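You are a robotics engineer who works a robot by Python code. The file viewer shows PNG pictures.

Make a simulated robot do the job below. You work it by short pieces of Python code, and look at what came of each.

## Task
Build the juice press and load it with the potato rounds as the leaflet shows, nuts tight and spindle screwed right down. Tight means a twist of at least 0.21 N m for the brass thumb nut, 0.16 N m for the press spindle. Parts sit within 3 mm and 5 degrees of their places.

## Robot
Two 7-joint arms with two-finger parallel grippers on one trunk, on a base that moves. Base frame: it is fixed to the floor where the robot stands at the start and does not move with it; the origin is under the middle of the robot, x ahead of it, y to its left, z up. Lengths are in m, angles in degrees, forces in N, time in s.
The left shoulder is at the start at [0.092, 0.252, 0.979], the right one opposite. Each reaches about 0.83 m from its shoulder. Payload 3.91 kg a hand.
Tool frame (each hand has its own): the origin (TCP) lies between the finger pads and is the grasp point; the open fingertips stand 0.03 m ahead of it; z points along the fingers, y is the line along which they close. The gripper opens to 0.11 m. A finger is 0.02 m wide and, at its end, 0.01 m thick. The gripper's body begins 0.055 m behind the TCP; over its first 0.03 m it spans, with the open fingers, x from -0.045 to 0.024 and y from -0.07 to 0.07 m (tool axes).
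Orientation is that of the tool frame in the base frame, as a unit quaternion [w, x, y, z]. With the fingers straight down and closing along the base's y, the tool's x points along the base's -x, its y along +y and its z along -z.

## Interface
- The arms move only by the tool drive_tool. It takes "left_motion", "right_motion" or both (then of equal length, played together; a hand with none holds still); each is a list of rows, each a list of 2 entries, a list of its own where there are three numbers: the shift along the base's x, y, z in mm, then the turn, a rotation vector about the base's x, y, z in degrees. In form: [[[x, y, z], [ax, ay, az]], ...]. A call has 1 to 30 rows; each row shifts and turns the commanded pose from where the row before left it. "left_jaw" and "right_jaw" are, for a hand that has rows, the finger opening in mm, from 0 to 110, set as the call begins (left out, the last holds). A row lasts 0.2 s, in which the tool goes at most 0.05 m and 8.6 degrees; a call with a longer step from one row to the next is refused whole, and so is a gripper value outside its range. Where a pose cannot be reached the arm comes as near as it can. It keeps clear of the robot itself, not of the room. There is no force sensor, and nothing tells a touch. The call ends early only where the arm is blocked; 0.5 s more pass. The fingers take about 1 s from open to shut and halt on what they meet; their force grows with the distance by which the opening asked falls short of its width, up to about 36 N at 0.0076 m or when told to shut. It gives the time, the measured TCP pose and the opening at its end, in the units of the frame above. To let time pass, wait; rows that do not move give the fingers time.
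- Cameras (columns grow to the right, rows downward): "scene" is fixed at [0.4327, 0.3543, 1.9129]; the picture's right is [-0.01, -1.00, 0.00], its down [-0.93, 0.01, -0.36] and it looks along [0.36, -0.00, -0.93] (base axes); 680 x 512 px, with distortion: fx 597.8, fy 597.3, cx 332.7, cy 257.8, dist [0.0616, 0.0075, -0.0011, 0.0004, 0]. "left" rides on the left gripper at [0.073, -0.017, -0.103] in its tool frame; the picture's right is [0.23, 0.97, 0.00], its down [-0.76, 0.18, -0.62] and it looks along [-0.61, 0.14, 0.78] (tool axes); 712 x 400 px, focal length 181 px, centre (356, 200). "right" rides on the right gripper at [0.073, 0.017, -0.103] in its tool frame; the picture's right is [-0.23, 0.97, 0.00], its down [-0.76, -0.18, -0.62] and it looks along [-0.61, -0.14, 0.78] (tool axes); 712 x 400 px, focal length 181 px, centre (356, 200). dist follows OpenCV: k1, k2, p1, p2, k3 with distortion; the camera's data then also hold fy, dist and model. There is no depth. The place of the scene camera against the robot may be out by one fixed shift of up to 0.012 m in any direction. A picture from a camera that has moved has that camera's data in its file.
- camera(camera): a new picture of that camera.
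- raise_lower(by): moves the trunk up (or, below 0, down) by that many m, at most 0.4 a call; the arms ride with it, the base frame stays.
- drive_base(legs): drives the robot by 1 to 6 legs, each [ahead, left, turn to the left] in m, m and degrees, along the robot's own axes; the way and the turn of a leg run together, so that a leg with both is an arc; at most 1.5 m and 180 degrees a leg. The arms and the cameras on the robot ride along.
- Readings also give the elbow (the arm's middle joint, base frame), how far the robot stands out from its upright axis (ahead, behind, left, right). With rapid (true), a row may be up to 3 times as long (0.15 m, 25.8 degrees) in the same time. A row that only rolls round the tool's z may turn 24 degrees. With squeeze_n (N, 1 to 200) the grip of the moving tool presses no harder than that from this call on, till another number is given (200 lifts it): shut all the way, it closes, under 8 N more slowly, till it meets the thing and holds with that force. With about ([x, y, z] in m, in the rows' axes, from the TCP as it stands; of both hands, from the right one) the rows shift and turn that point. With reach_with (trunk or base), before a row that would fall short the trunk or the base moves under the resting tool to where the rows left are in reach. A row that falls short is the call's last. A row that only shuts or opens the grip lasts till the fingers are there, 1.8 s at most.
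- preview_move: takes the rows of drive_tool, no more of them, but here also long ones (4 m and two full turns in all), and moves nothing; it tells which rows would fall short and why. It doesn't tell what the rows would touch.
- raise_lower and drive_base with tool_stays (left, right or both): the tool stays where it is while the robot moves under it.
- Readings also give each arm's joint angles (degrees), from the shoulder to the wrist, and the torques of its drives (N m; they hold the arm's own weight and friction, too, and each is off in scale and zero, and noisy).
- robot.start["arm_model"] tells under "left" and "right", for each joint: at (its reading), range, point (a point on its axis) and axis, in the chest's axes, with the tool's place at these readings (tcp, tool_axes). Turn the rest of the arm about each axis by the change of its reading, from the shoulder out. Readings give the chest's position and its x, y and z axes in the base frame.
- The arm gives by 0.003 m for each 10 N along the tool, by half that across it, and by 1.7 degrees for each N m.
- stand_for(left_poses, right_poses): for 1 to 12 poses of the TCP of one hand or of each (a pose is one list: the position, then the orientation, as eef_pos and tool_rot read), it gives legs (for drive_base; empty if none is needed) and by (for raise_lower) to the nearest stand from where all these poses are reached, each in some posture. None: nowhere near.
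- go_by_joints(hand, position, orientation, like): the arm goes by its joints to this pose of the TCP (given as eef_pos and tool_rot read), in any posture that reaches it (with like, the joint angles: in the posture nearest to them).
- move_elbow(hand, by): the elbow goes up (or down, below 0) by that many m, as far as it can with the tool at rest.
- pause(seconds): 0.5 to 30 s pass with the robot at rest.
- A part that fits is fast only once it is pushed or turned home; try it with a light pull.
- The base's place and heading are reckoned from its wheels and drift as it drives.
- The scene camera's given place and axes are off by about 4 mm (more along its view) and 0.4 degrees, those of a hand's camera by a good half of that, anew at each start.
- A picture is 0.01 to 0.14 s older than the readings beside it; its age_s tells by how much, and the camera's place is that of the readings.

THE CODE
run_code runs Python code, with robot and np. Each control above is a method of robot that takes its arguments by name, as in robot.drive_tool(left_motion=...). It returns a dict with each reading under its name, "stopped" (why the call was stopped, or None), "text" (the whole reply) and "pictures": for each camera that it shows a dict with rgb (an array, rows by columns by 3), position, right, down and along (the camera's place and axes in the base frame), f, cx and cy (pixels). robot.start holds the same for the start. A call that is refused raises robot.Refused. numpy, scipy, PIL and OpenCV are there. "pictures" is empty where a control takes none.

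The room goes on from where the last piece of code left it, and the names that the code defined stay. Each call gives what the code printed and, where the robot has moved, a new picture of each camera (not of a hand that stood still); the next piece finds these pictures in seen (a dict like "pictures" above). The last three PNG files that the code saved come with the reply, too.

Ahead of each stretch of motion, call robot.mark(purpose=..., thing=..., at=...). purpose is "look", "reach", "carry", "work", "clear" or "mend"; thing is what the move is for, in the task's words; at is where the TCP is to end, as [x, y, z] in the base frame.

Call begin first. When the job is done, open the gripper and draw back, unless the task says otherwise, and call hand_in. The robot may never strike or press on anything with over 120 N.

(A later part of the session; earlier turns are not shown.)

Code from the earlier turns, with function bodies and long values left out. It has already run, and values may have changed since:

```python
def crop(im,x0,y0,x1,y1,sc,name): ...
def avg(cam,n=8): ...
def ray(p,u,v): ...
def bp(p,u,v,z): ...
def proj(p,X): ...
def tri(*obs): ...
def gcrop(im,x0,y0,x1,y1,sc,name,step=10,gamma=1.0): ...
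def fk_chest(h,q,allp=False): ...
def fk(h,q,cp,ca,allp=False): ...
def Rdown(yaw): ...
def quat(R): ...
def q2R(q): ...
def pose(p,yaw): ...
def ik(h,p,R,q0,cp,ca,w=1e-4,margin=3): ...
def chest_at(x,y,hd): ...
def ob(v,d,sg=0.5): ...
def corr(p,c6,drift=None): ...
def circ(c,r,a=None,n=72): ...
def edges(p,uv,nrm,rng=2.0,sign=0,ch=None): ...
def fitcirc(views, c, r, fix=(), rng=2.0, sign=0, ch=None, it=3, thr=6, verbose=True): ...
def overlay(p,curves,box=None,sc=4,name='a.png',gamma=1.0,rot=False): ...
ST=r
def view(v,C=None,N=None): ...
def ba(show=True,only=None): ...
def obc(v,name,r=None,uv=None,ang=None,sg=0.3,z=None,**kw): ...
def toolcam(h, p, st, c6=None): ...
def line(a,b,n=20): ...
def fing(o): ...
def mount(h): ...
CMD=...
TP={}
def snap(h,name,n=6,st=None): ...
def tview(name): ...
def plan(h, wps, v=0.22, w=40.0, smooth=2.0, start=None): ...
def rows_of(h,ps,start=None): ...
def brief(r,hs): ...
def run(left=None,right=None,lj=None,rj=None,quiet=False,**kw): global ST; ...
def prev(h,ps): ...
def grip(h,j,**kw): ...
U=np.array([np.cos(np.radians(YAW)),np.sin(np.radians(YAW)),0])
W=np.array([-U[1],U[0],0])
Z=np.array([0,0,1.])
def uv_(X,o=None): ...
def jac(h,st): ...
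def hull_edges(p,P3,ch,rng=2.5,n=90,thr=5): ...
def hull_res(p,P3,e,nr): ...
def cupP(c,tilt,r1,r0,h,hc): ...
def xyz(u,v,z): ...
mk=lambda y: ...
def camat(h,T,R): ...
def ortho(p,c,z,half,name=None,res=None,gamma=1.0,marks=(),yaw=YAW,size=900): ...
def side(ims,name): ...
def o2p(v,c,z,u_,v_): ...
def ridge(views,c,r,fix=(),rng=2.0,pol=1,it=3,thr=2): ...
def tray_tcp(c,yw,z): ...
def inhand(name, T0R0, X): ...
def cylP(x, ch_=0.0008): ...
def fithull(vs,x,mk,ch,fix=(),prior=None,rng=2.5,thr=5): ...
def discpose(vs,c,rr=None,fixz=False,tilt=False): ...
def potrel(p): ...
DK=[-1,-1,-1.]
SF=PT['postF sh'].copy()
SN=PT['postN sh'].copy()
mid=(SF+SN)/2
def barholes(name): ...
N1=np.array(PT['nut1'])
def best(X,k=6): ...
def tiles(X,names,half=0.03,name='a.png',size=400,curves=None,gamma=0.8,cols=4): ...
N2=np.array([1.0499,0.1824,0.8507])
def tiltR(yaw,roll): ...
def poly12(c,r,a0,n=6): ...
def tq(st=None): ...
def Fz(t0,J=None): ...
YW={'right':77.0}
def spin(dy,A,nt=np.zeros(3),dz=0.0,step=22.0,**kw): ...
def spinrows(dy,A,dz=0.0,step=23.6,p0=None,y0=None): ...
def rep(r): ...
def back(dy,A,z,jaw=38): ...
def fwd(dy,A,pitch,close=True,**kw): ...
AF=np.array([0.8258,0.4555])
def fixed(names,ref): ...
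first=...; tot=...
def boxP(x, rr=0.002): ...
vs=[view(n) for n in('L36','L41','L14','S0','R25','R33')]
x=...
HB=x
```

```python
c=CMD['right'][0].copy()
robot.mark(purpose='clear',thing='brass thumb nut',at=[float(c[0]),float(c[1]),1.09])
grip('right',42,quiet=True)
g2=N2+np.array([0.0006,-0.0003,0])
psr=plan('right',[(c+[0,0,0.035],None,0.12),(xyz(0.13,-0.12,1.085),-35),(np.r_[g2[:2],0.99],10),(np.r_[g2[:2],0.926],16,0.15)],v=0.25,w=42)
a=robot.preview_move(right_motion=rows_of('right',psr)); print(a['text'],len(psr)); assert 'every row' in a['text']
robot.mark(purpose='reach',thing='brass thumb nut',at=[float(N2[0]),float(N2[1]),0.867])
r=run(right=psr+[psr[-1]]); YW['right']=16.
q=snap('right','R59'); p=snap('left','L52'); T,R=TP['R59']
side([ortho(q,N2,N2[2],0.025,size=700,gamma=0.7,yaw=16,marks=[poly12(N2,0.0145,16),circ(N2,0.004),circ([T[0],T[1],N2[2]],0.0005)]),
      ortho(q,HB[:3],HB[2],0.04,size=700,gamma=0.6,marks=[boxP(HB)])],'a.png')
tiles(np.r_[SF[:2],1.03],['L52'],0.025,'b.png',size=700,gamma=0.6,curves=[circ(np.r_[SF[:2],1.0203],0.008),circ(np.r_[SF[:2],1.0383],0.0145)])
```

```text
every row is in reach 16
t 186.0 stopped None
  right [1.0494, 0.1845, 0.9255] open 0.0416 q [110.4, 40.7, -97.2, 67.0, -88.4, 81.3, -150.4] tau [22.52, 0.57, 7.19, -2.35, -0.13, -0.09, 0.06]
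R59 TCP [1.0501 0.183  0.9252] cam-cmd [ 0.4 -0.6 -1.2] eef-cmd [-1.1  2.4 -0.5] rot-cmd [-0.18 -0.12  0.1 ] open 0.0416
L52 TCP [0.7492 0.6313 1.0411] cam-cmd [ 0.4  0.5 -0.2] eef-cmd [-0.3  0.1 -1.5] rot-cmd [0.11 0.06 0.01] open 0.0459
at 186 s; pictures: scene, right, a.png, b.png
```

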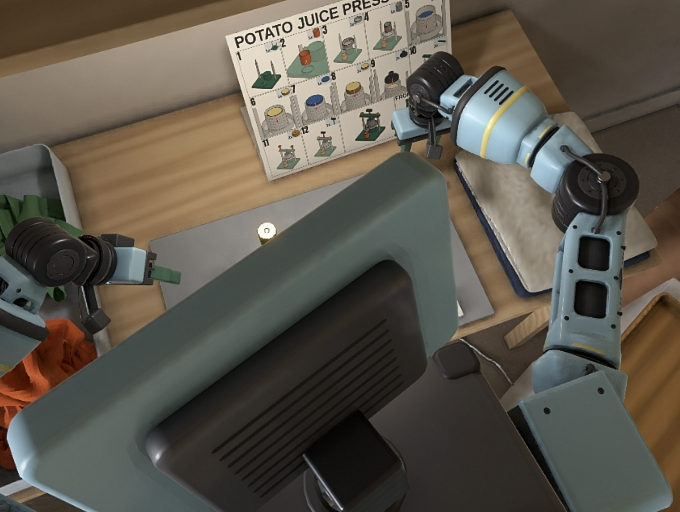

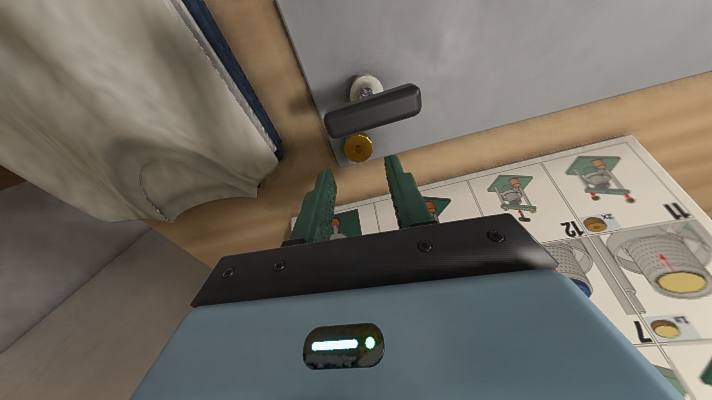

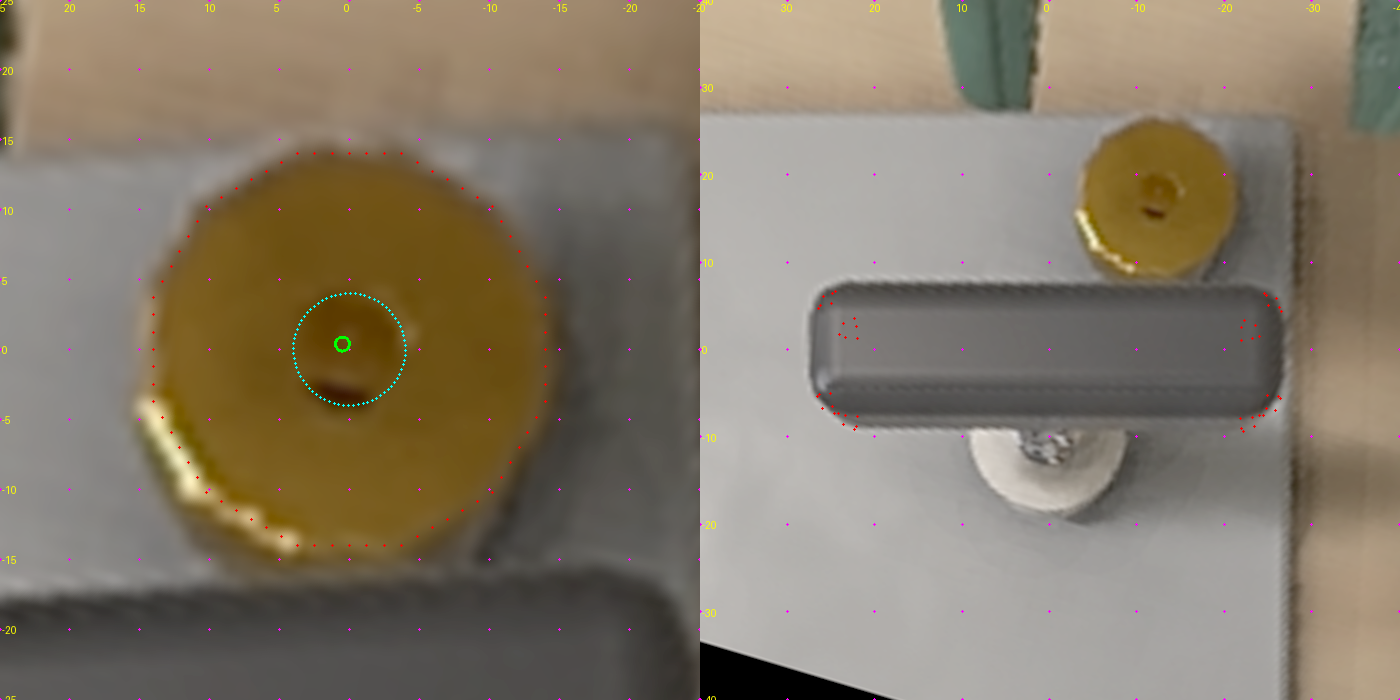

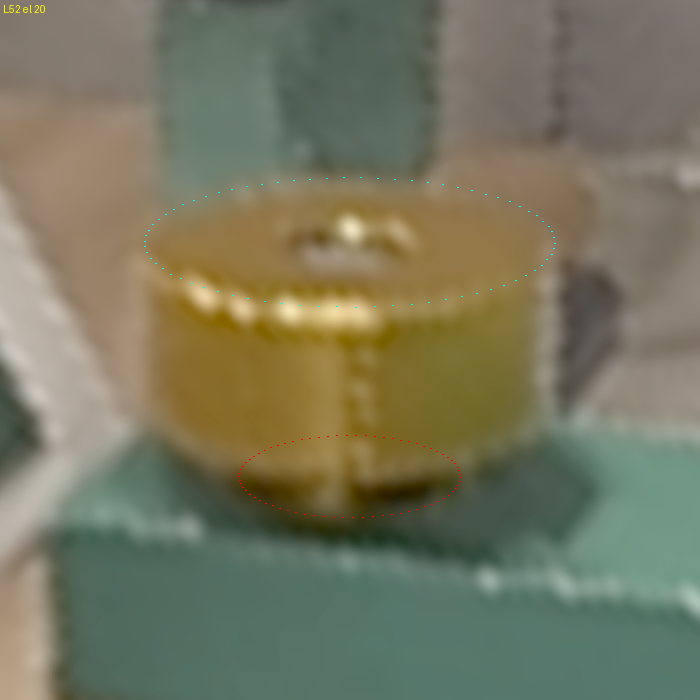

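```python
h16=np.array([np.cos(np.radians(16)),np.sin(np.radians(16)),0]); n16=np.array([-h16[1],h16[0],0])
g2=CMD['right'][0]-0.0005*h16-0.0004*n16; g2[2]=0.8675
ps=plan('right',[(g2,None,0.09)],smooth=1)
r=run(right=ps+[ps[-1]])
grip('right',0,squeeze_n=200)
q=snap('right','R60'); T,R=TP['R60']
side([ortho(q,T,N2[2],0.03,size=800,gamma=0.6,yaw=16,marks=[circ([T[0],T[1],N1[2]],0.0145),circ([T[0],T[1],N1[2]],0.004)])],'a.png')
cp,ca=np.array(ST['chest position']),ST['chest axes']
for yw in(90,100,110):
    q_,e=ik('right',np.r_[SN[:2],1.06],Rdown(yw),np.array([125,15,-90,105,-80,90,-160.]),cp,ca,margin=0); print(yw,q_.round(0),round(e,4))
```

```text
t 187.4 stopped None
  right [1.0505, 0.1821, 0.8665] open 0.0416 q [104.5, 38.9, -97.8, 63.4, -90.1, 75.6, -151.7] tau [22.49, 1.79, 6.92, -2.12, -0.12, -0.09, 0.02]
t 188.2 stopped None
  right [1.0504, 0.1821, 0.8666] open 0.0284 q [104.5, 38.9, -97.8, 63.4, -90.1, 75.6, -151.7] tau [22.53, 1.42, 6.94, -2.27, -0.03, -0.04, 0.0]
R60 TCP [1.0507 0.1826 0.8658] cam-cmd [ 0.8  1.6 -2.6] eef-cmd [ 0.3  0.5 -0.9] rot-cmd [-0.1  -0.17  0.13] open 0.0284
90 [ 126.   16.  -88.  119.  -76.   88. -148.] 0.0
100 [ 125.   16.  -88.  119.  -77.   89. -157.] 0.0
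110 [ 124.   16.  -87.  119.  -77.   90. -167.] 0.0
at 188 s; pictures: scene, right, a.png
```

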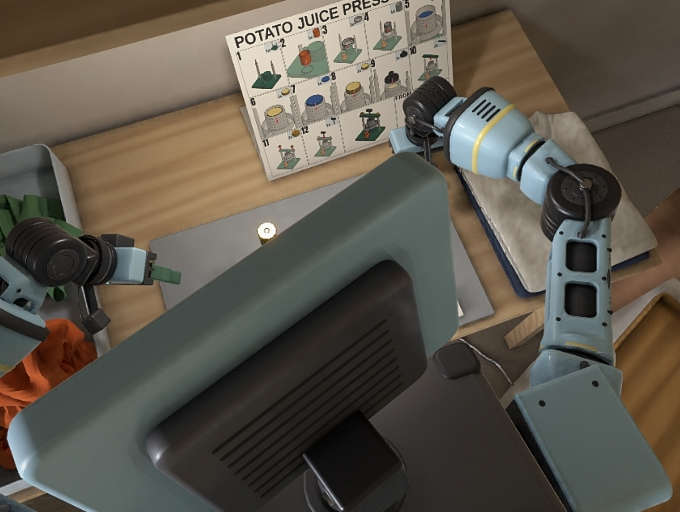

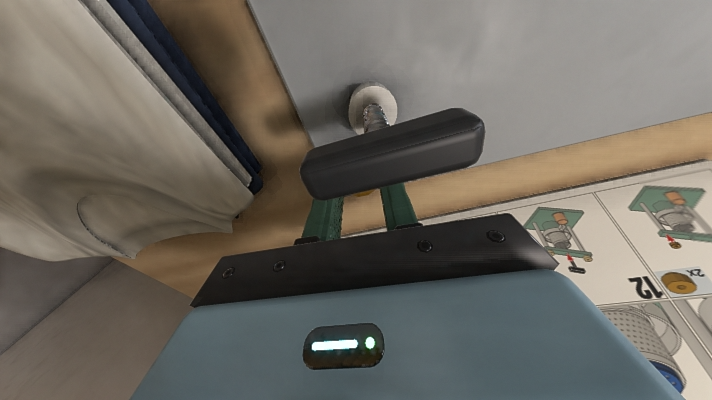

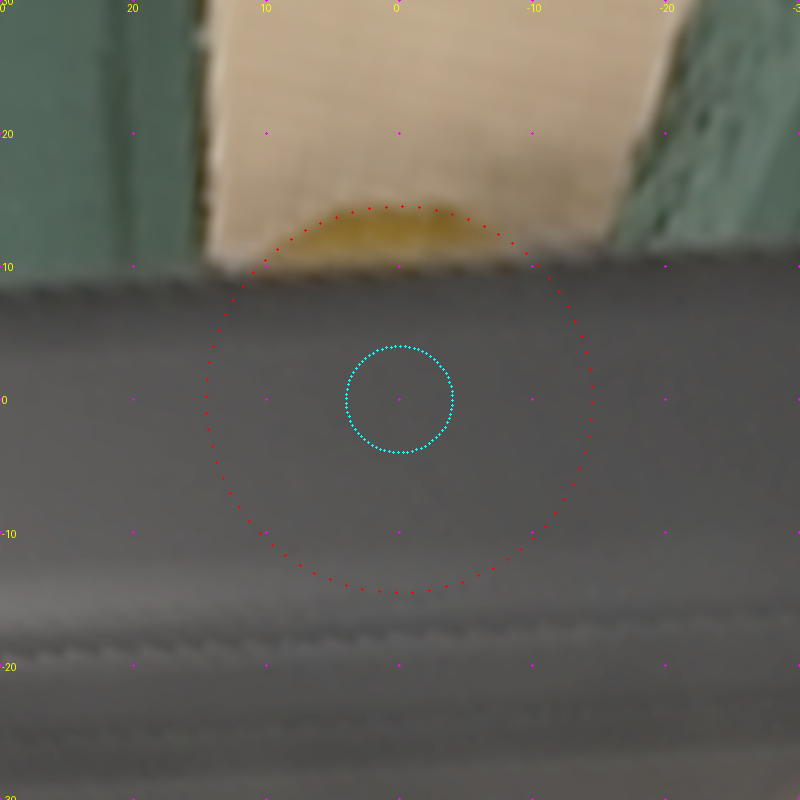

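```python
c=CMD['right'][0].copy(); Y0=105
nt=np.array([-0.0006,0.0002,0])
hov=np.r_[SN[:2]+[0.0007,-0.0002],1.076]-Rdown(Y0)@nt
robot.mark(purpose='carry',thing='brass thumb nut',at=[float(hov[0]),float(hov[1]),1.058])
psr=plan('right',[(c+[0,0,0.03],None,0.12),(c+[0,0,0.125],18),(xyz(0.02,-0.13,1.09),75),(np.r_[hov[:2],1.092],100),(hov,Y0,0.05)],v=0.24,w=42)
a=robot.preview_move(right_motion=rows_of('right',psr)); print(a['text'],len(psr)); assert 'every row' in a['text']
r=run(right=psr+[psr[-1]]); YW['right']=float(Y0)
q=snap('right','R61'); p=snap('left','L53'); T,R=TP['R61']
nc=T+R@(nt+[0,0,0.0151]); print(uv_(nc),uv_(np.r_[SN[:2],1.035]))
cv=[np.vstack([poly12(nc,0.0145,Y0),poly12(nc-[0,0,0.012],0.0145,Y0),circ(nc-[0,0,0.018],0.008)]),np.vstack([circ(np.r_[SN[:2],1.035],0.004),circ(np.r_[SN[:2],1.0203],0.004)])]
tiles(np.r_[SN[:2],1.042],['L53','R61'],0.025,'a.png',size=800,curves=cv,gamma=0.7)
```

```text
every row is in reach 17
t 191.9 stopped None
  right [0.6781, 0.404, 1.0745] open 0.0284 q [125.5, 15.6, -86.0, 117.9, -75.6, 90.8, -162.9] tau [17.9, 1.87, 7.87, -3.49, -0.11, 0.02, -0.03]
R61 TCP [0.6775 0.4041 1.0736] cam-cmd [-2.1  0.8 -3.2] eef-cmd [-1.   0.6 -1.5] rot-cmd [-0.07 -0.21  0.1 ] open 0.0284
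L53 TCP [0.7493 0.6312 1.041 ] cam-cmd [ 0.5  0.3 -0.4] eef-cmd [-0.3  0.1 -1.7] rot-cmd [0.06 0.03 0.01] open 0.0459
[-0.0784  0.0007  1.0585] [-0.0778 -0.      1.035 ]
at 192 s; pictures: scene, right, a.png
```

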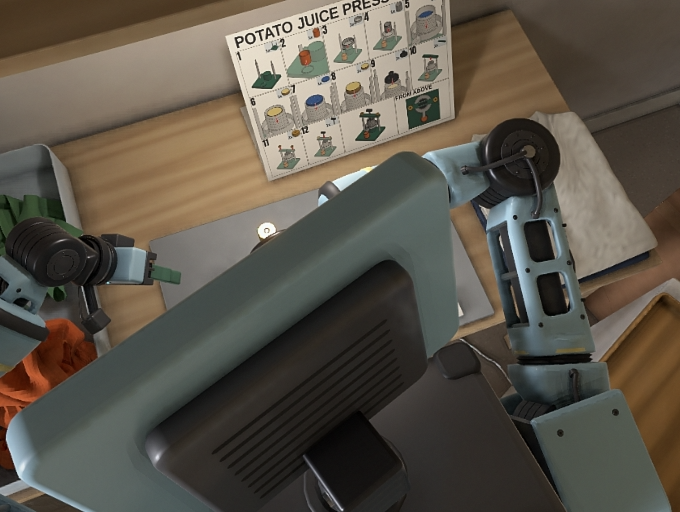

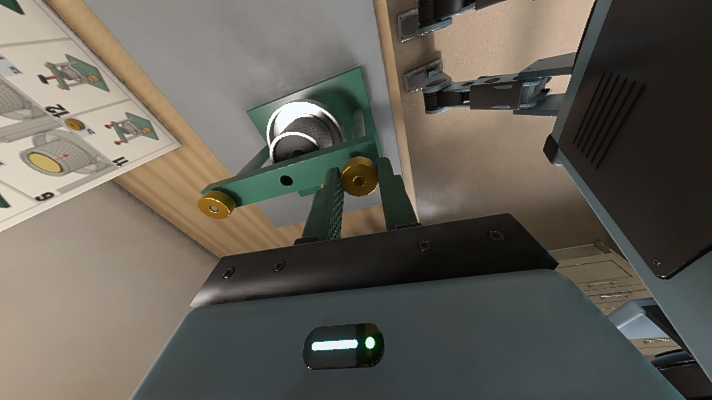

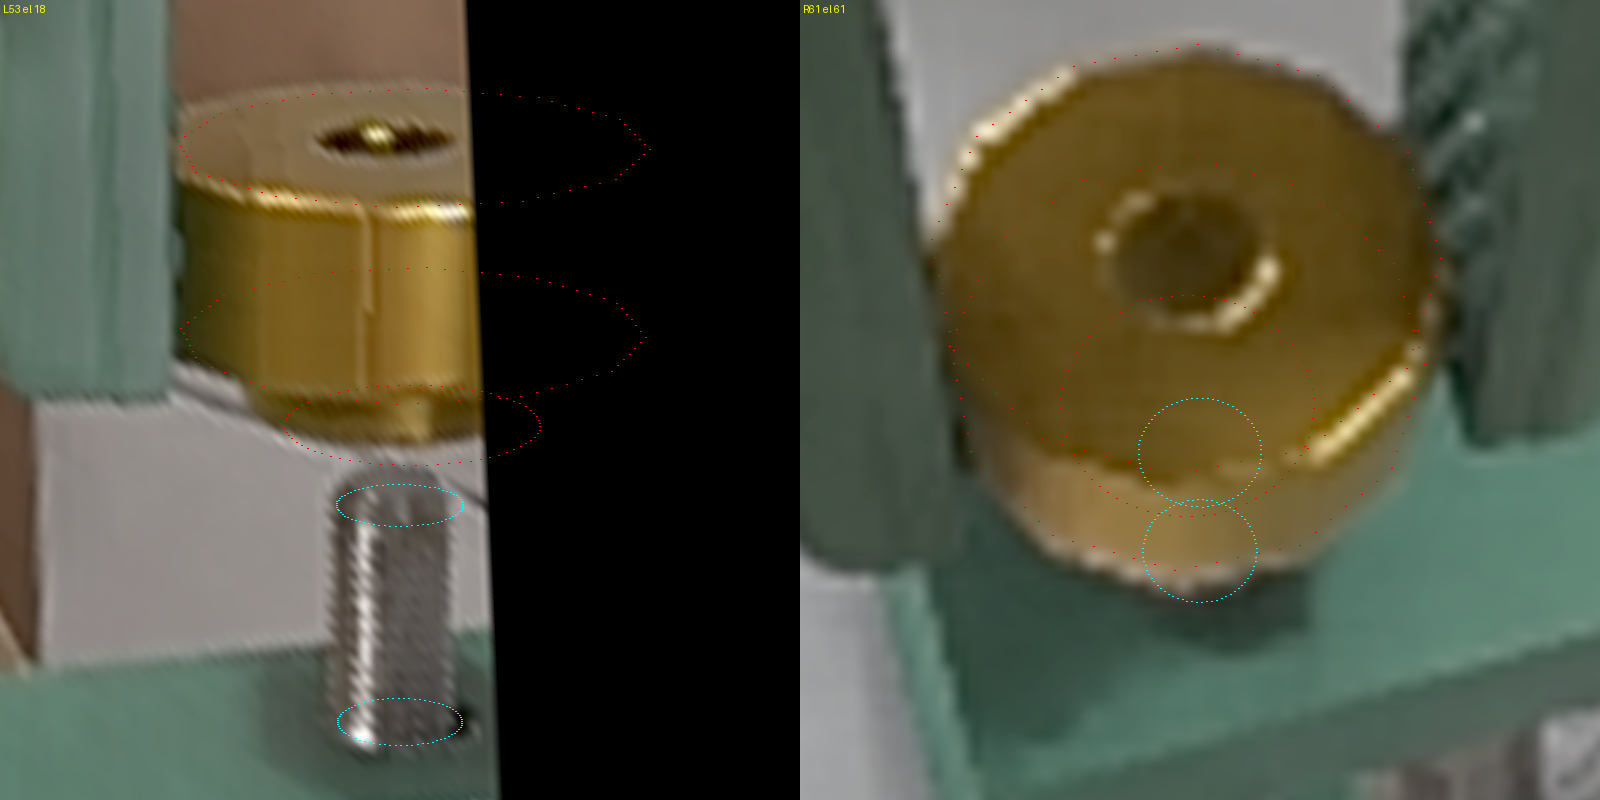

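```python
J0=jac('right',ST); t0=tq()
c=CMD['right'][0]-0.0003*U-0.0009*W
r=run(right=plan('right',[(np.r_[c[:2],1.073],None,0.02),(np.r_[c[:2],1.0665],None,0.02)],smooth=1),quiet=True); f=Fz(t0); rep(r); print('F %.1f'%f)
if f<3:
    t0=(t0+tq())/2
    r=run(right=plan('right',[(np.r_[c[:2],1.0575],None,0.02)],smooth=1),quiet=True); rep(r); print('F %.1f'%Fz(t0))
q=snap('right','R62'); p=snap('left','L54')
tiles(np.r_[SN[:2],1.034],['L54','R62'],0.022,'a.png',size=800,gamma=0.7)
```

```text
t 193.1 yaw 105 j7 -162.5 eef [0.6781, 0.4033, 1.0649] cmd z 1.0665 open 0.0284 tau [17.33, 0.98, 7.57, -3.84, -0.1, 0.11, 0.01]
F 1.5
t 194.2 yaw 105 j7 -162.4 eef [0.6771, 0.4041, 1.0582] cmd z 1.0575 open 0.0284 tau [16.21, 1.64, 5.54, -3.12, -0.04, 0.59, -0.05]
F 6.2
R62 TCP [0.6778 0.4039 1.0581] cam-cmd [-0.7  1.4  0.4] eef-cmd [-2.   1.7  0.7] rot-cmd [ 0.04 -0.14  0.01] open 0.0284
L54 TCP [0.7487 0.6314 1.0413] cam-cmd [-0.1  0.5 -0.1] eef-cmd [-0.9  0.2 -1.4] rot-cmd [ 0.05 -0.05  0.02] open 0.0459
at 194 s; pictures: scene, right, a.png
```

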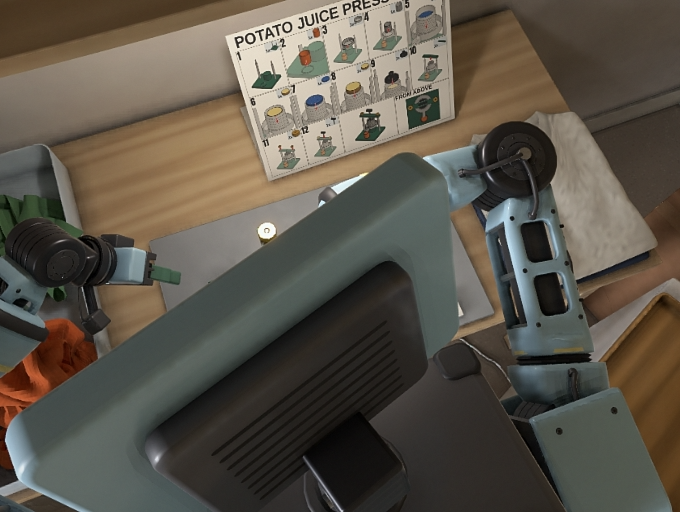

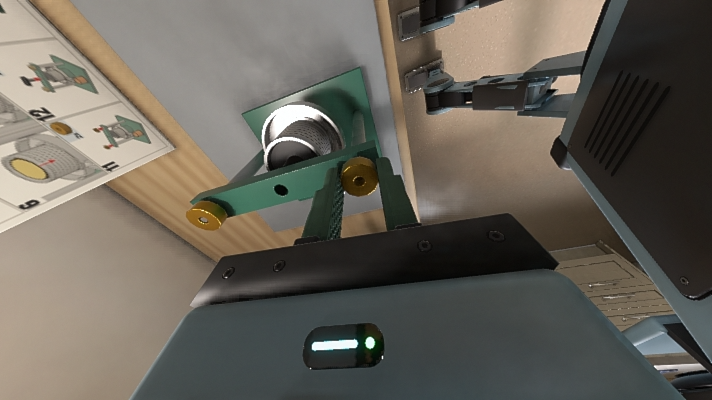

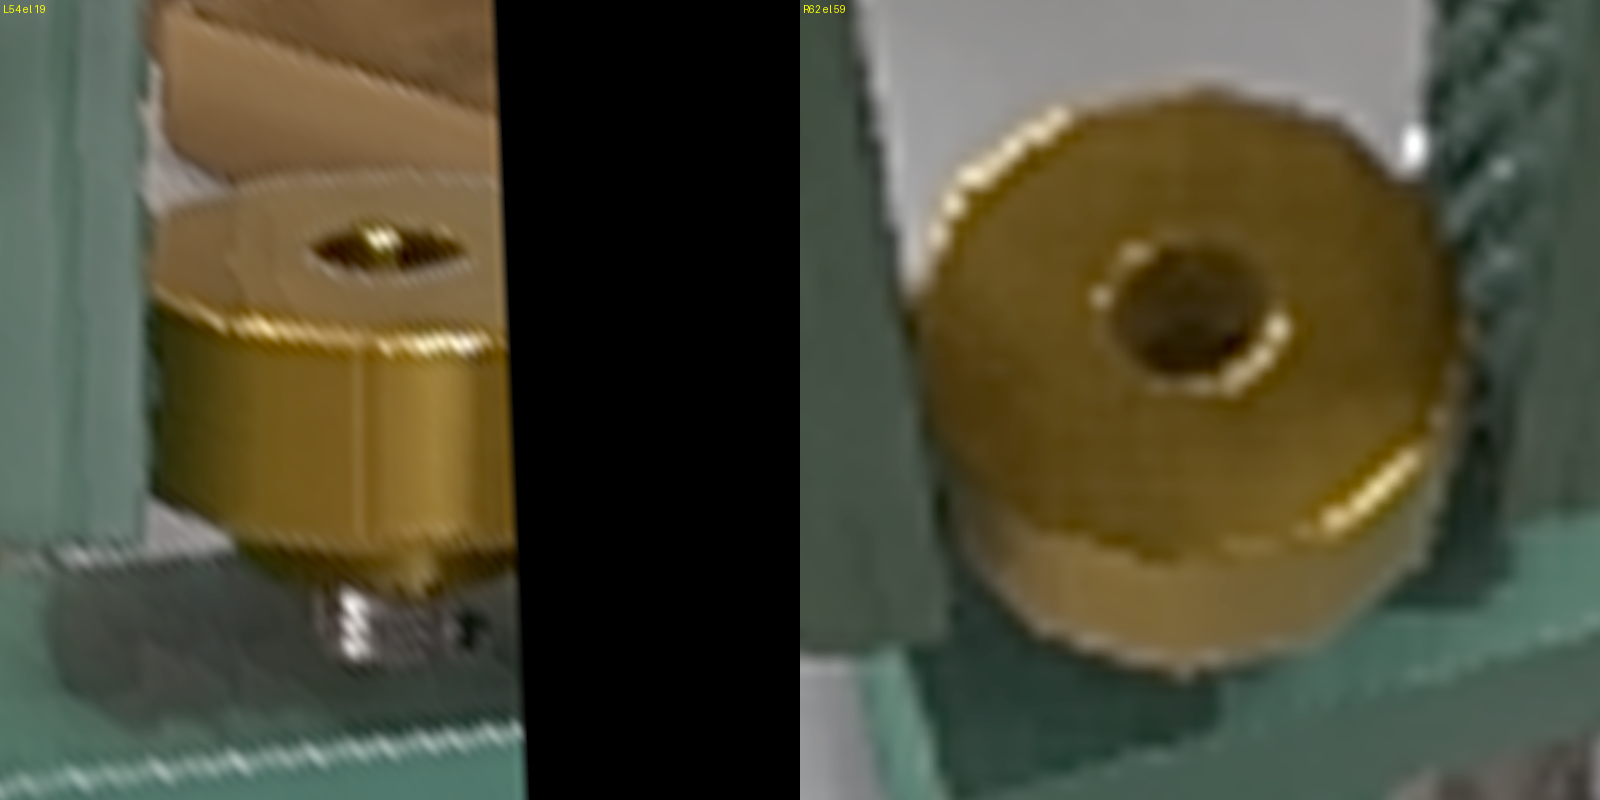

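```python
print(CMD['right'][0])
AN=np.array([0.6786,0.4038]); nt=np.array([-0.0009,0,0])
a=robot.preview_move(right_motion=rows_of('right',spinrows(-330,AN))); print(a['text']); assert 'every row' in a['text']
robot.mark(purpose='work',thing='brass thumb nut',at=[float(AN[0]),float(AN[1]),1.055])
r=spin(-330,AN,nt,dz=-0.0005,step=23.6)
p=snap('left','L55')
tiles(np.r_[SN[:2],1.03],fixed(['L54','L55'],'L54'),0.02,'a.png',size=800,gamma=0.7)
```

```text
[0.6791 0.4024 1.0575]
every row is in reach
yaw -225 j7 146.8 eef [0.678, 0.4037, 1.057] cmd z 1.0570 open 0.0284 tau [14.84, 3.84, 3.18, -6.13, -0.52, 0.06, 0.07] F 12.6
L55 TCP [0.7488 0.6312 1.0412] cam-cmd [ 0.   0.3 -0.1] eef-cmd [-0.8  0.1 -1.5] rot-cmd [ 0.05 -0.03  0.02] open 0.0459
at 197 s; pictures: scene, right, a.png
```

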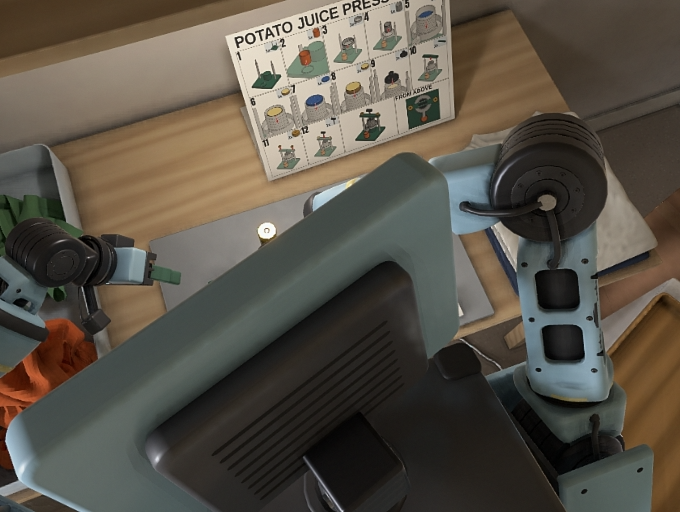

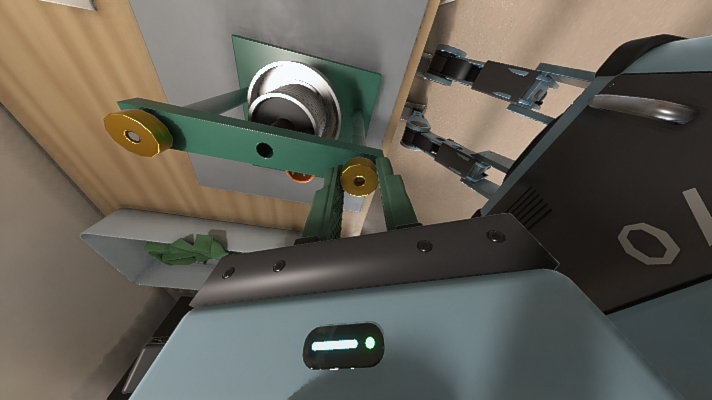

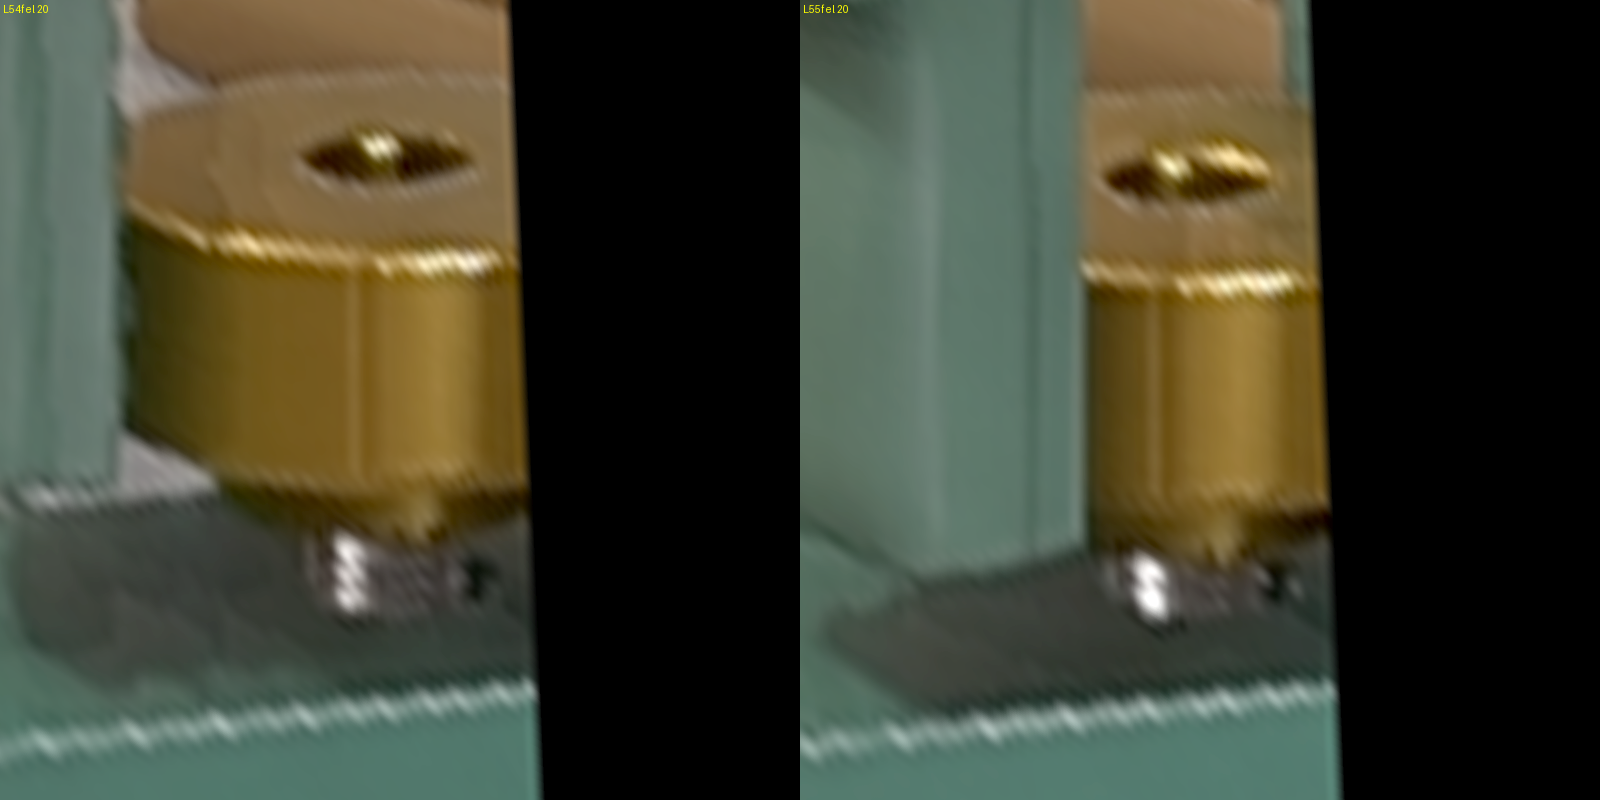

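```python
for z in(1.0570,1.0565,1.0560):
    back(330,AN,z)
    r=fwd(330,AN,0.00125)
    if r['right_joint torques'][6]>0.17: break
q=snap('right','R63'); p=snap('left','L56')
tiles(np.r_[SN[:2],1.03],fixed(['L55','L56'],'L54'),0.02,'a.png',size=800,gamma=0.7)
```

```text
t 201.2 yaw 105 j7 -162.3 eef [0.6794, 0.4041, 1.0564] cmd z 1.0570 open 0.0382 tau [17.47, 1.39, 7.46, -3.56, -0.14, -0.12, 0.01]
t 204.8 yaw -225 j7 152.4 eef [0.6778, 0.4042, 1.0548] cmd z 1.0559 open 0.0283 tau [16.52, 3.84, 4.67, -6.19, -0.61, 0.18, 0.07]
t 208.9 yaw 105 j7 -162.5 eef [0.678, 0.4041, 1.0547] cmd z 1.0565 open 0.0381 tau [17.18, 1.11, 7.35, -3.63, -0.15, -0.08, -0.03]
t 212.6 yaw -225 j7 153.5 eef [0.6788, 0.4027, 1.0511] cmd z 1.0554 open 0.0283 tau [16.13, 3.15, 5.43, -5.39, -0.1, -0.18, 0.06]
t 216.7 yaw 105 j7 -162.1 eef [0.679, 0.4028, 1.0516] cmd z 1.0560 open 0.0382 tau [17.21, 0.53, 7.96, -3.54, -0.13, -0.01, -0.02]
t 220.4 yaw -225 j7 154.7 eef [0.6784, 0.4055, 1.0517] cmd z 1.0549 open 0.0285 tau [16.55, 3.33, 4.91, -5.82, -0.58, 0.25, 0.06]
R63 TCP [0.6779 0.4045 1.0518] cam-cmd [-1.3 -0.3 -3. ] eef-cmd [-0.2  1.7 -3.2] rot-cmd [0.14 0.12 0.06] open 0.0285
L56 TCP [0.7489 0.6313 1.0411] cam-cmd [ 0.2  0.4 -0.2] eef-cmd [-0.7  0.2 -1.6] rot-cmd [ 0.04 -0.03  0.02] open 0.0459
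at 220 s; pictures: scene, right, a.png
```

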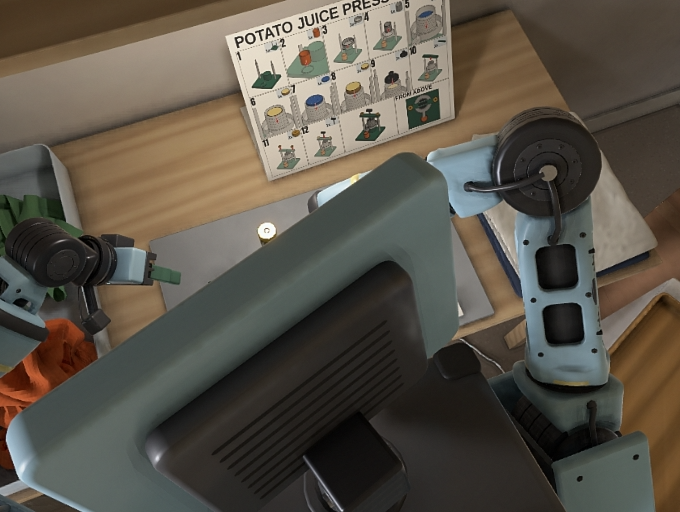

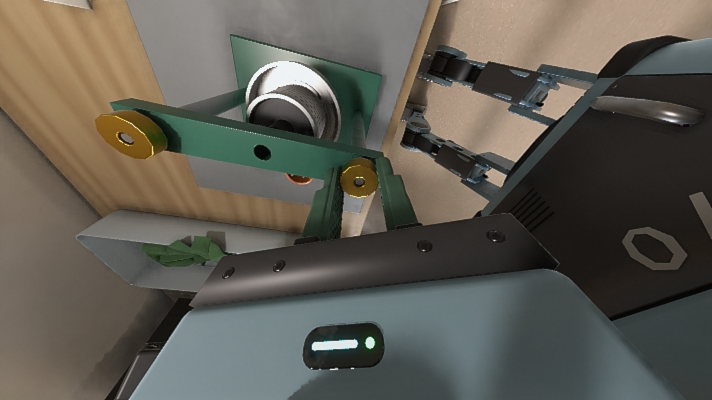

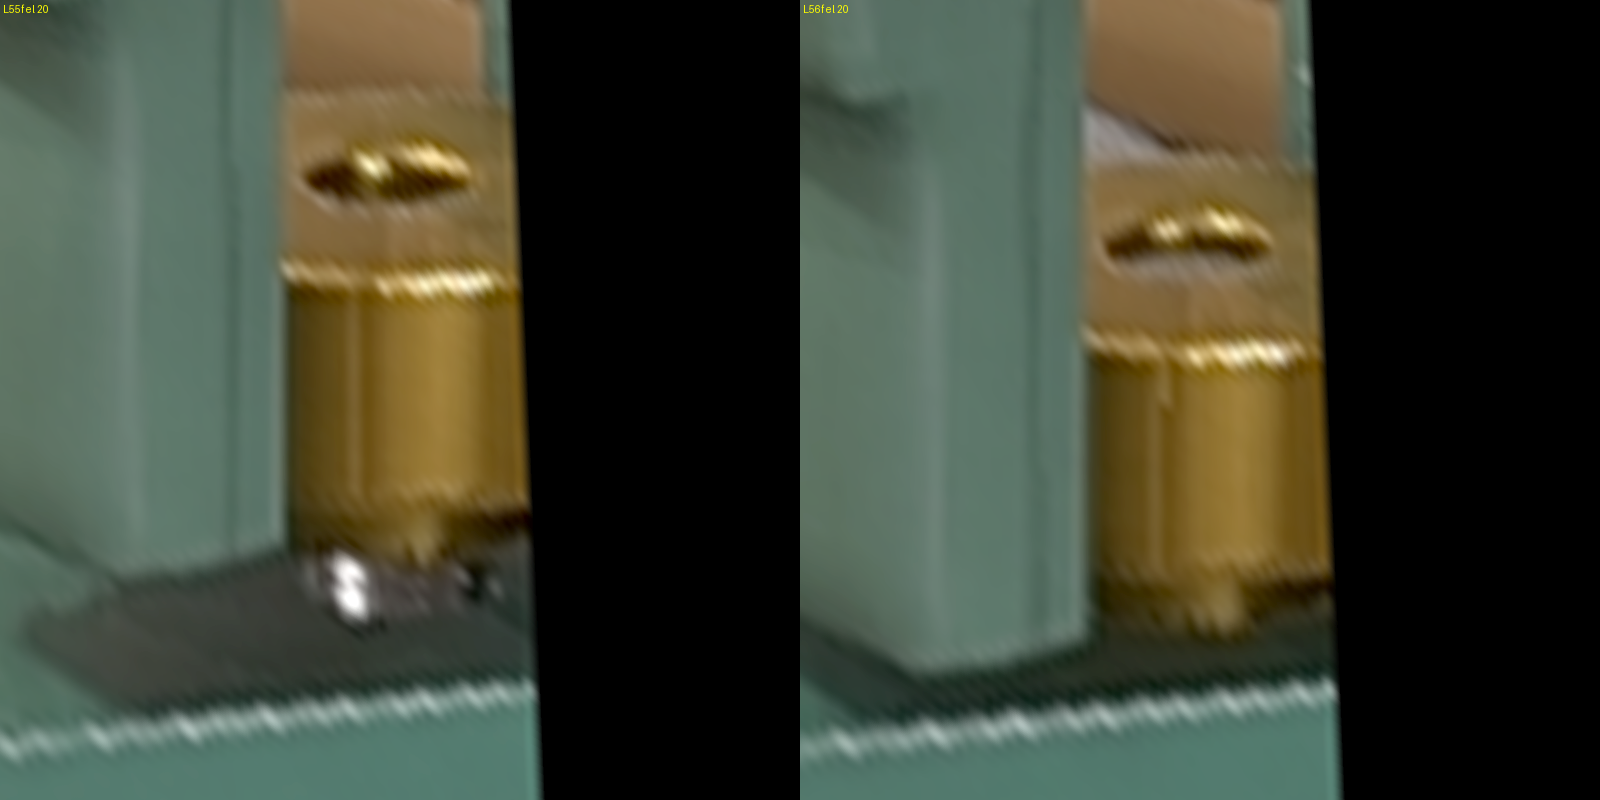

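```python
back(330,AN,1.0575)
r=fwd(110,AN,0.00125); tot=110
for k in range(14):
    t7=r['right_joint torques'][6]
    if t7>0.39: break
    dy=15 if t7<0.13 else (8 if t7<0.28 else 5)
    r=fwd(dy,AN,0.00125,close=False); tot+=dy
print(tot)
q=snap('right','R64'); p=snap('left','L57')
tiles(np.r_[SN[:2],1.03],fixed(['L56','L57'],'L54'),0.02,'a.png',size=800,gamma=0.7)
```

```text
t 224.1 yaw 105 j7 -162.1 eef [0.6786, 0.4037, 1.0545] cmd z 1.0575 open 0.038 tau [18.11, 0.89, 7.36, -3.21, -0.19, 0.03, 0.06]
t 225.9 yaw -5 j7 -53.3 eef [0.678, 0.4047, 1.0543] cmd z 1.0571 open 0.0283 tau [18.18, 1.82, 6.97, -4.31, -0.48, 0.31, 0.08]
t 226.5 yaw -20 j7 -39.1 eef [0.6781, 0.4048, 1.0543] cmd z 1.0571 open 0.0283 tau [18.03, 1.88, 6.92, -4.67, -0.36, 0.32, 0.11]
t 227.0 yaw -35 j7 -24.9 eef [0.6784, 0.4048, 1.0543] cmd z 1.0570 open 0.0284 tau [18.06, 2.81, 7.01, -4.61, -0.35, 0.07, 0.32]
t 227.5 yaw -40 j7 -20.2 eef [0.6787, 0.4038, 1.0539] cmd z 1.0570 open 0.0284 tau [18.13, 2.98, 7.0, -4.88, -0.42, 0.08, 0.46]
145
R64 TCP [0.6787 0.4039 1.0536] cam-cmd [ 0.1  0.2 -3.7] eef-cmd [ 0.1  0.  -3.1] rot-cmd [-0.07  0.21  0.76] open 0.0284
L57 TCP [0.7489 0.6312 1.0413] cam-cmd [ 0.1  0.4 -0.1] eef-cmd [-0.6  0.  -1.4] rot-cmd [0.1  0.01 0.07] open 0.0459
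at 227 s; pictures: scene, right, a.png
```

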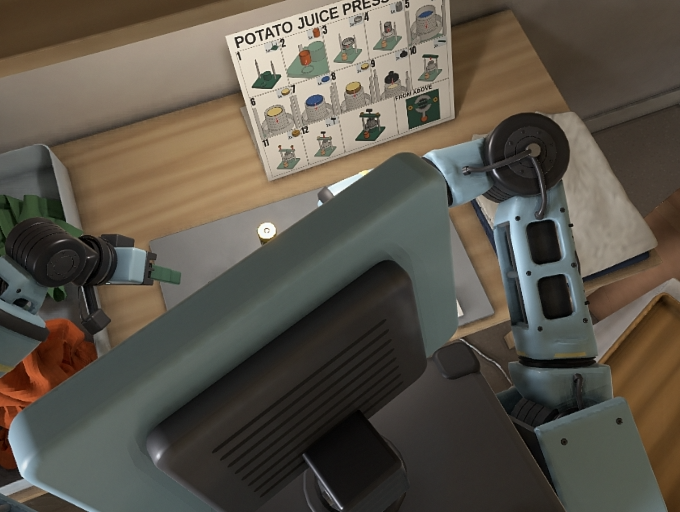

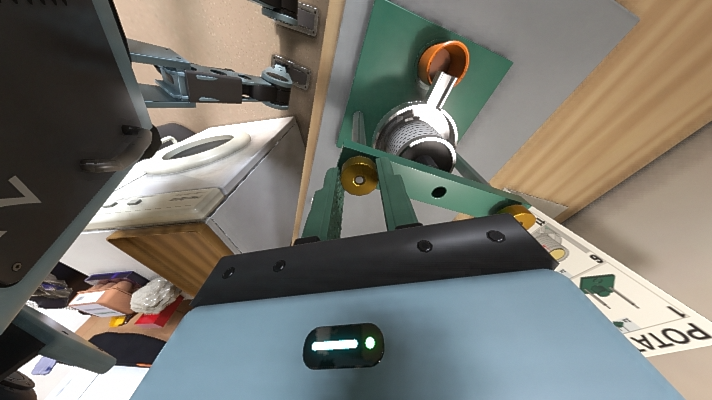

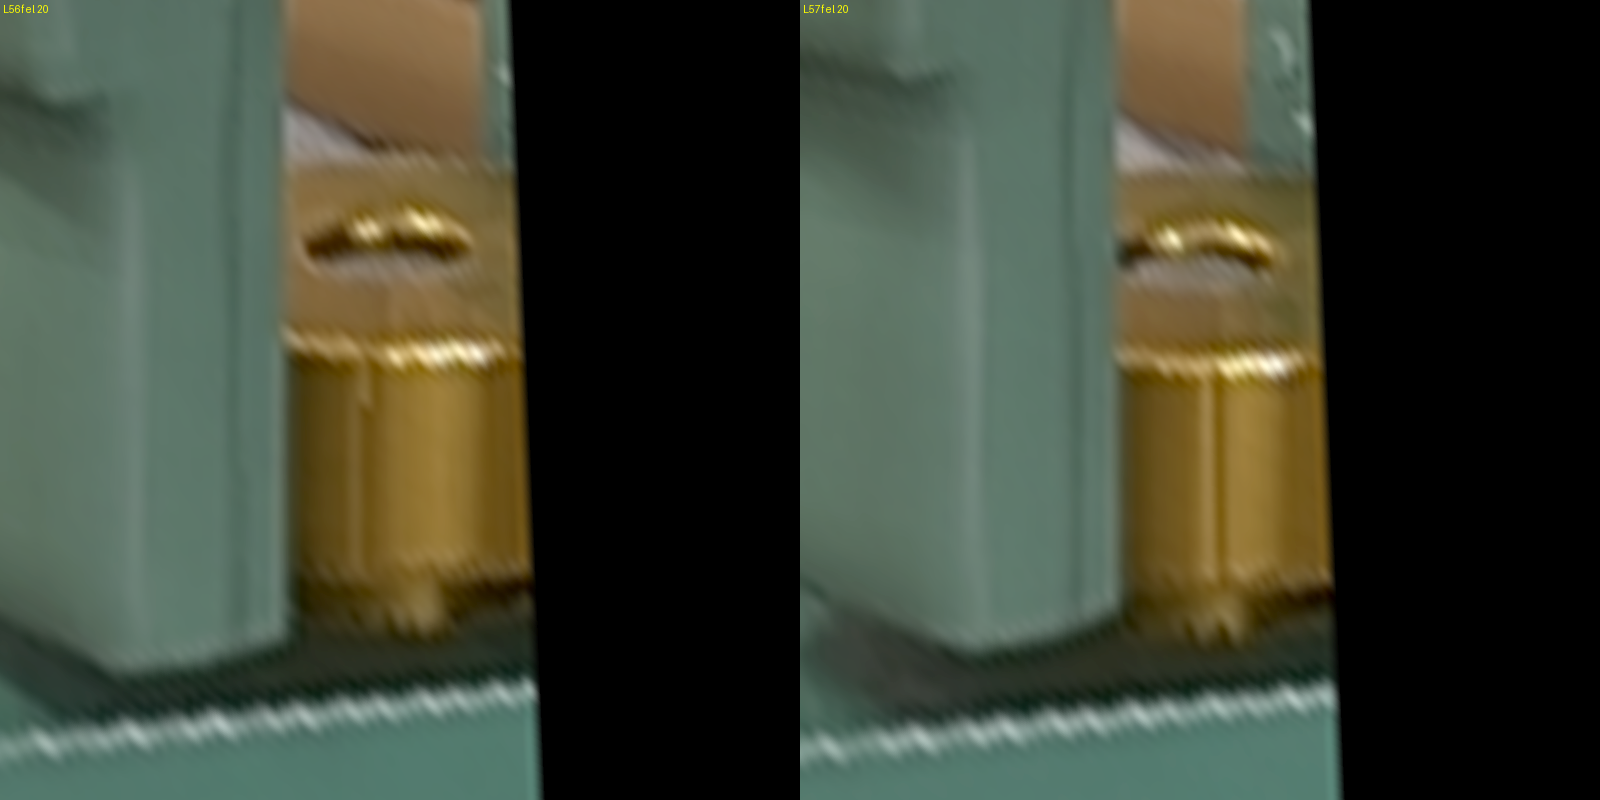

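```python
vs=[view(n) for n in('R59','R60','R25','R33','L36','L14')]
x=HB.copy()
for k in range(2): x=fithull(vs,x,lambda x:boxP(x,0.003),DK,rng=4)
HB2=x
hs=[]
for n in('R53','R54','R57','R58','R61','R62','R63','R64'):
    h_=fitcirc([view(n)],[mid[0],mid[1],1.0203],0.0065,fix='z',rng=3,sign=1,ch=[1,1,1],thr=4,verbose=False); hs.append(h_); print(n,uv_(h_[:3]).round(4),h_[3].round(4))
h_=fitcirc([view(n) for n in('R53','R54','R57','R58','R61','R62','R63','R64','L52','L57')],[mid[0],mid[1],1.0203],0.0065,rng=3,sign=1,ch=[1,1,1],thr=4); MH=h_
tiles(np.r_[mid[:2],1.005],['R53','R57','R61','R63','R64','L57'],0.035,'a.png',size=500,curves=[circ(MH[:3],MH[3])],cols=3,gamma=0.6)
tiles(np.r_[HB2[:2],0.89],['R59','R60','R33'],0.05,'b.png',size=500,curves=[boxP(HB2,0.003),circ(np.r_[HB2[:2],0.858],0.006)],cols=3,gamma=0.6)
```

```text
[1.0006 0.1869 0.9191 0.1102 0.0554 0.0147 0.0156] [74, 20, 26, 19, 89, 89] 0.26
[1.0008 0.1872 0.9204 0.11   0.0544 0.0142 0.0174] [78, 51, 29, 24, 80, 87] 0.44
R53 [-0.0011  0.0012  1.0203] 0.0065
R54 [-0.0001  0.0011  1.0203] 0.0065
R57 [-0.0009  0.0008  1.0203] 0.0064
R58 [-0.0012  0.0003  1.0203] 0.0065
R61 [-0.0009  0.0007  1.0203] 0.0064
R62 [-0.0001  0.001   1.0203] 0.0064
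R63 [-0.0006  0.0011  1.0203] 0.0065
R64 [0.0007 0.0002 1.0203] 0.0065
[0.7505 0.4307 1.0208 0.0064] n 693 med res 0.3
at 227 s; pictures: a.png, b.png
```

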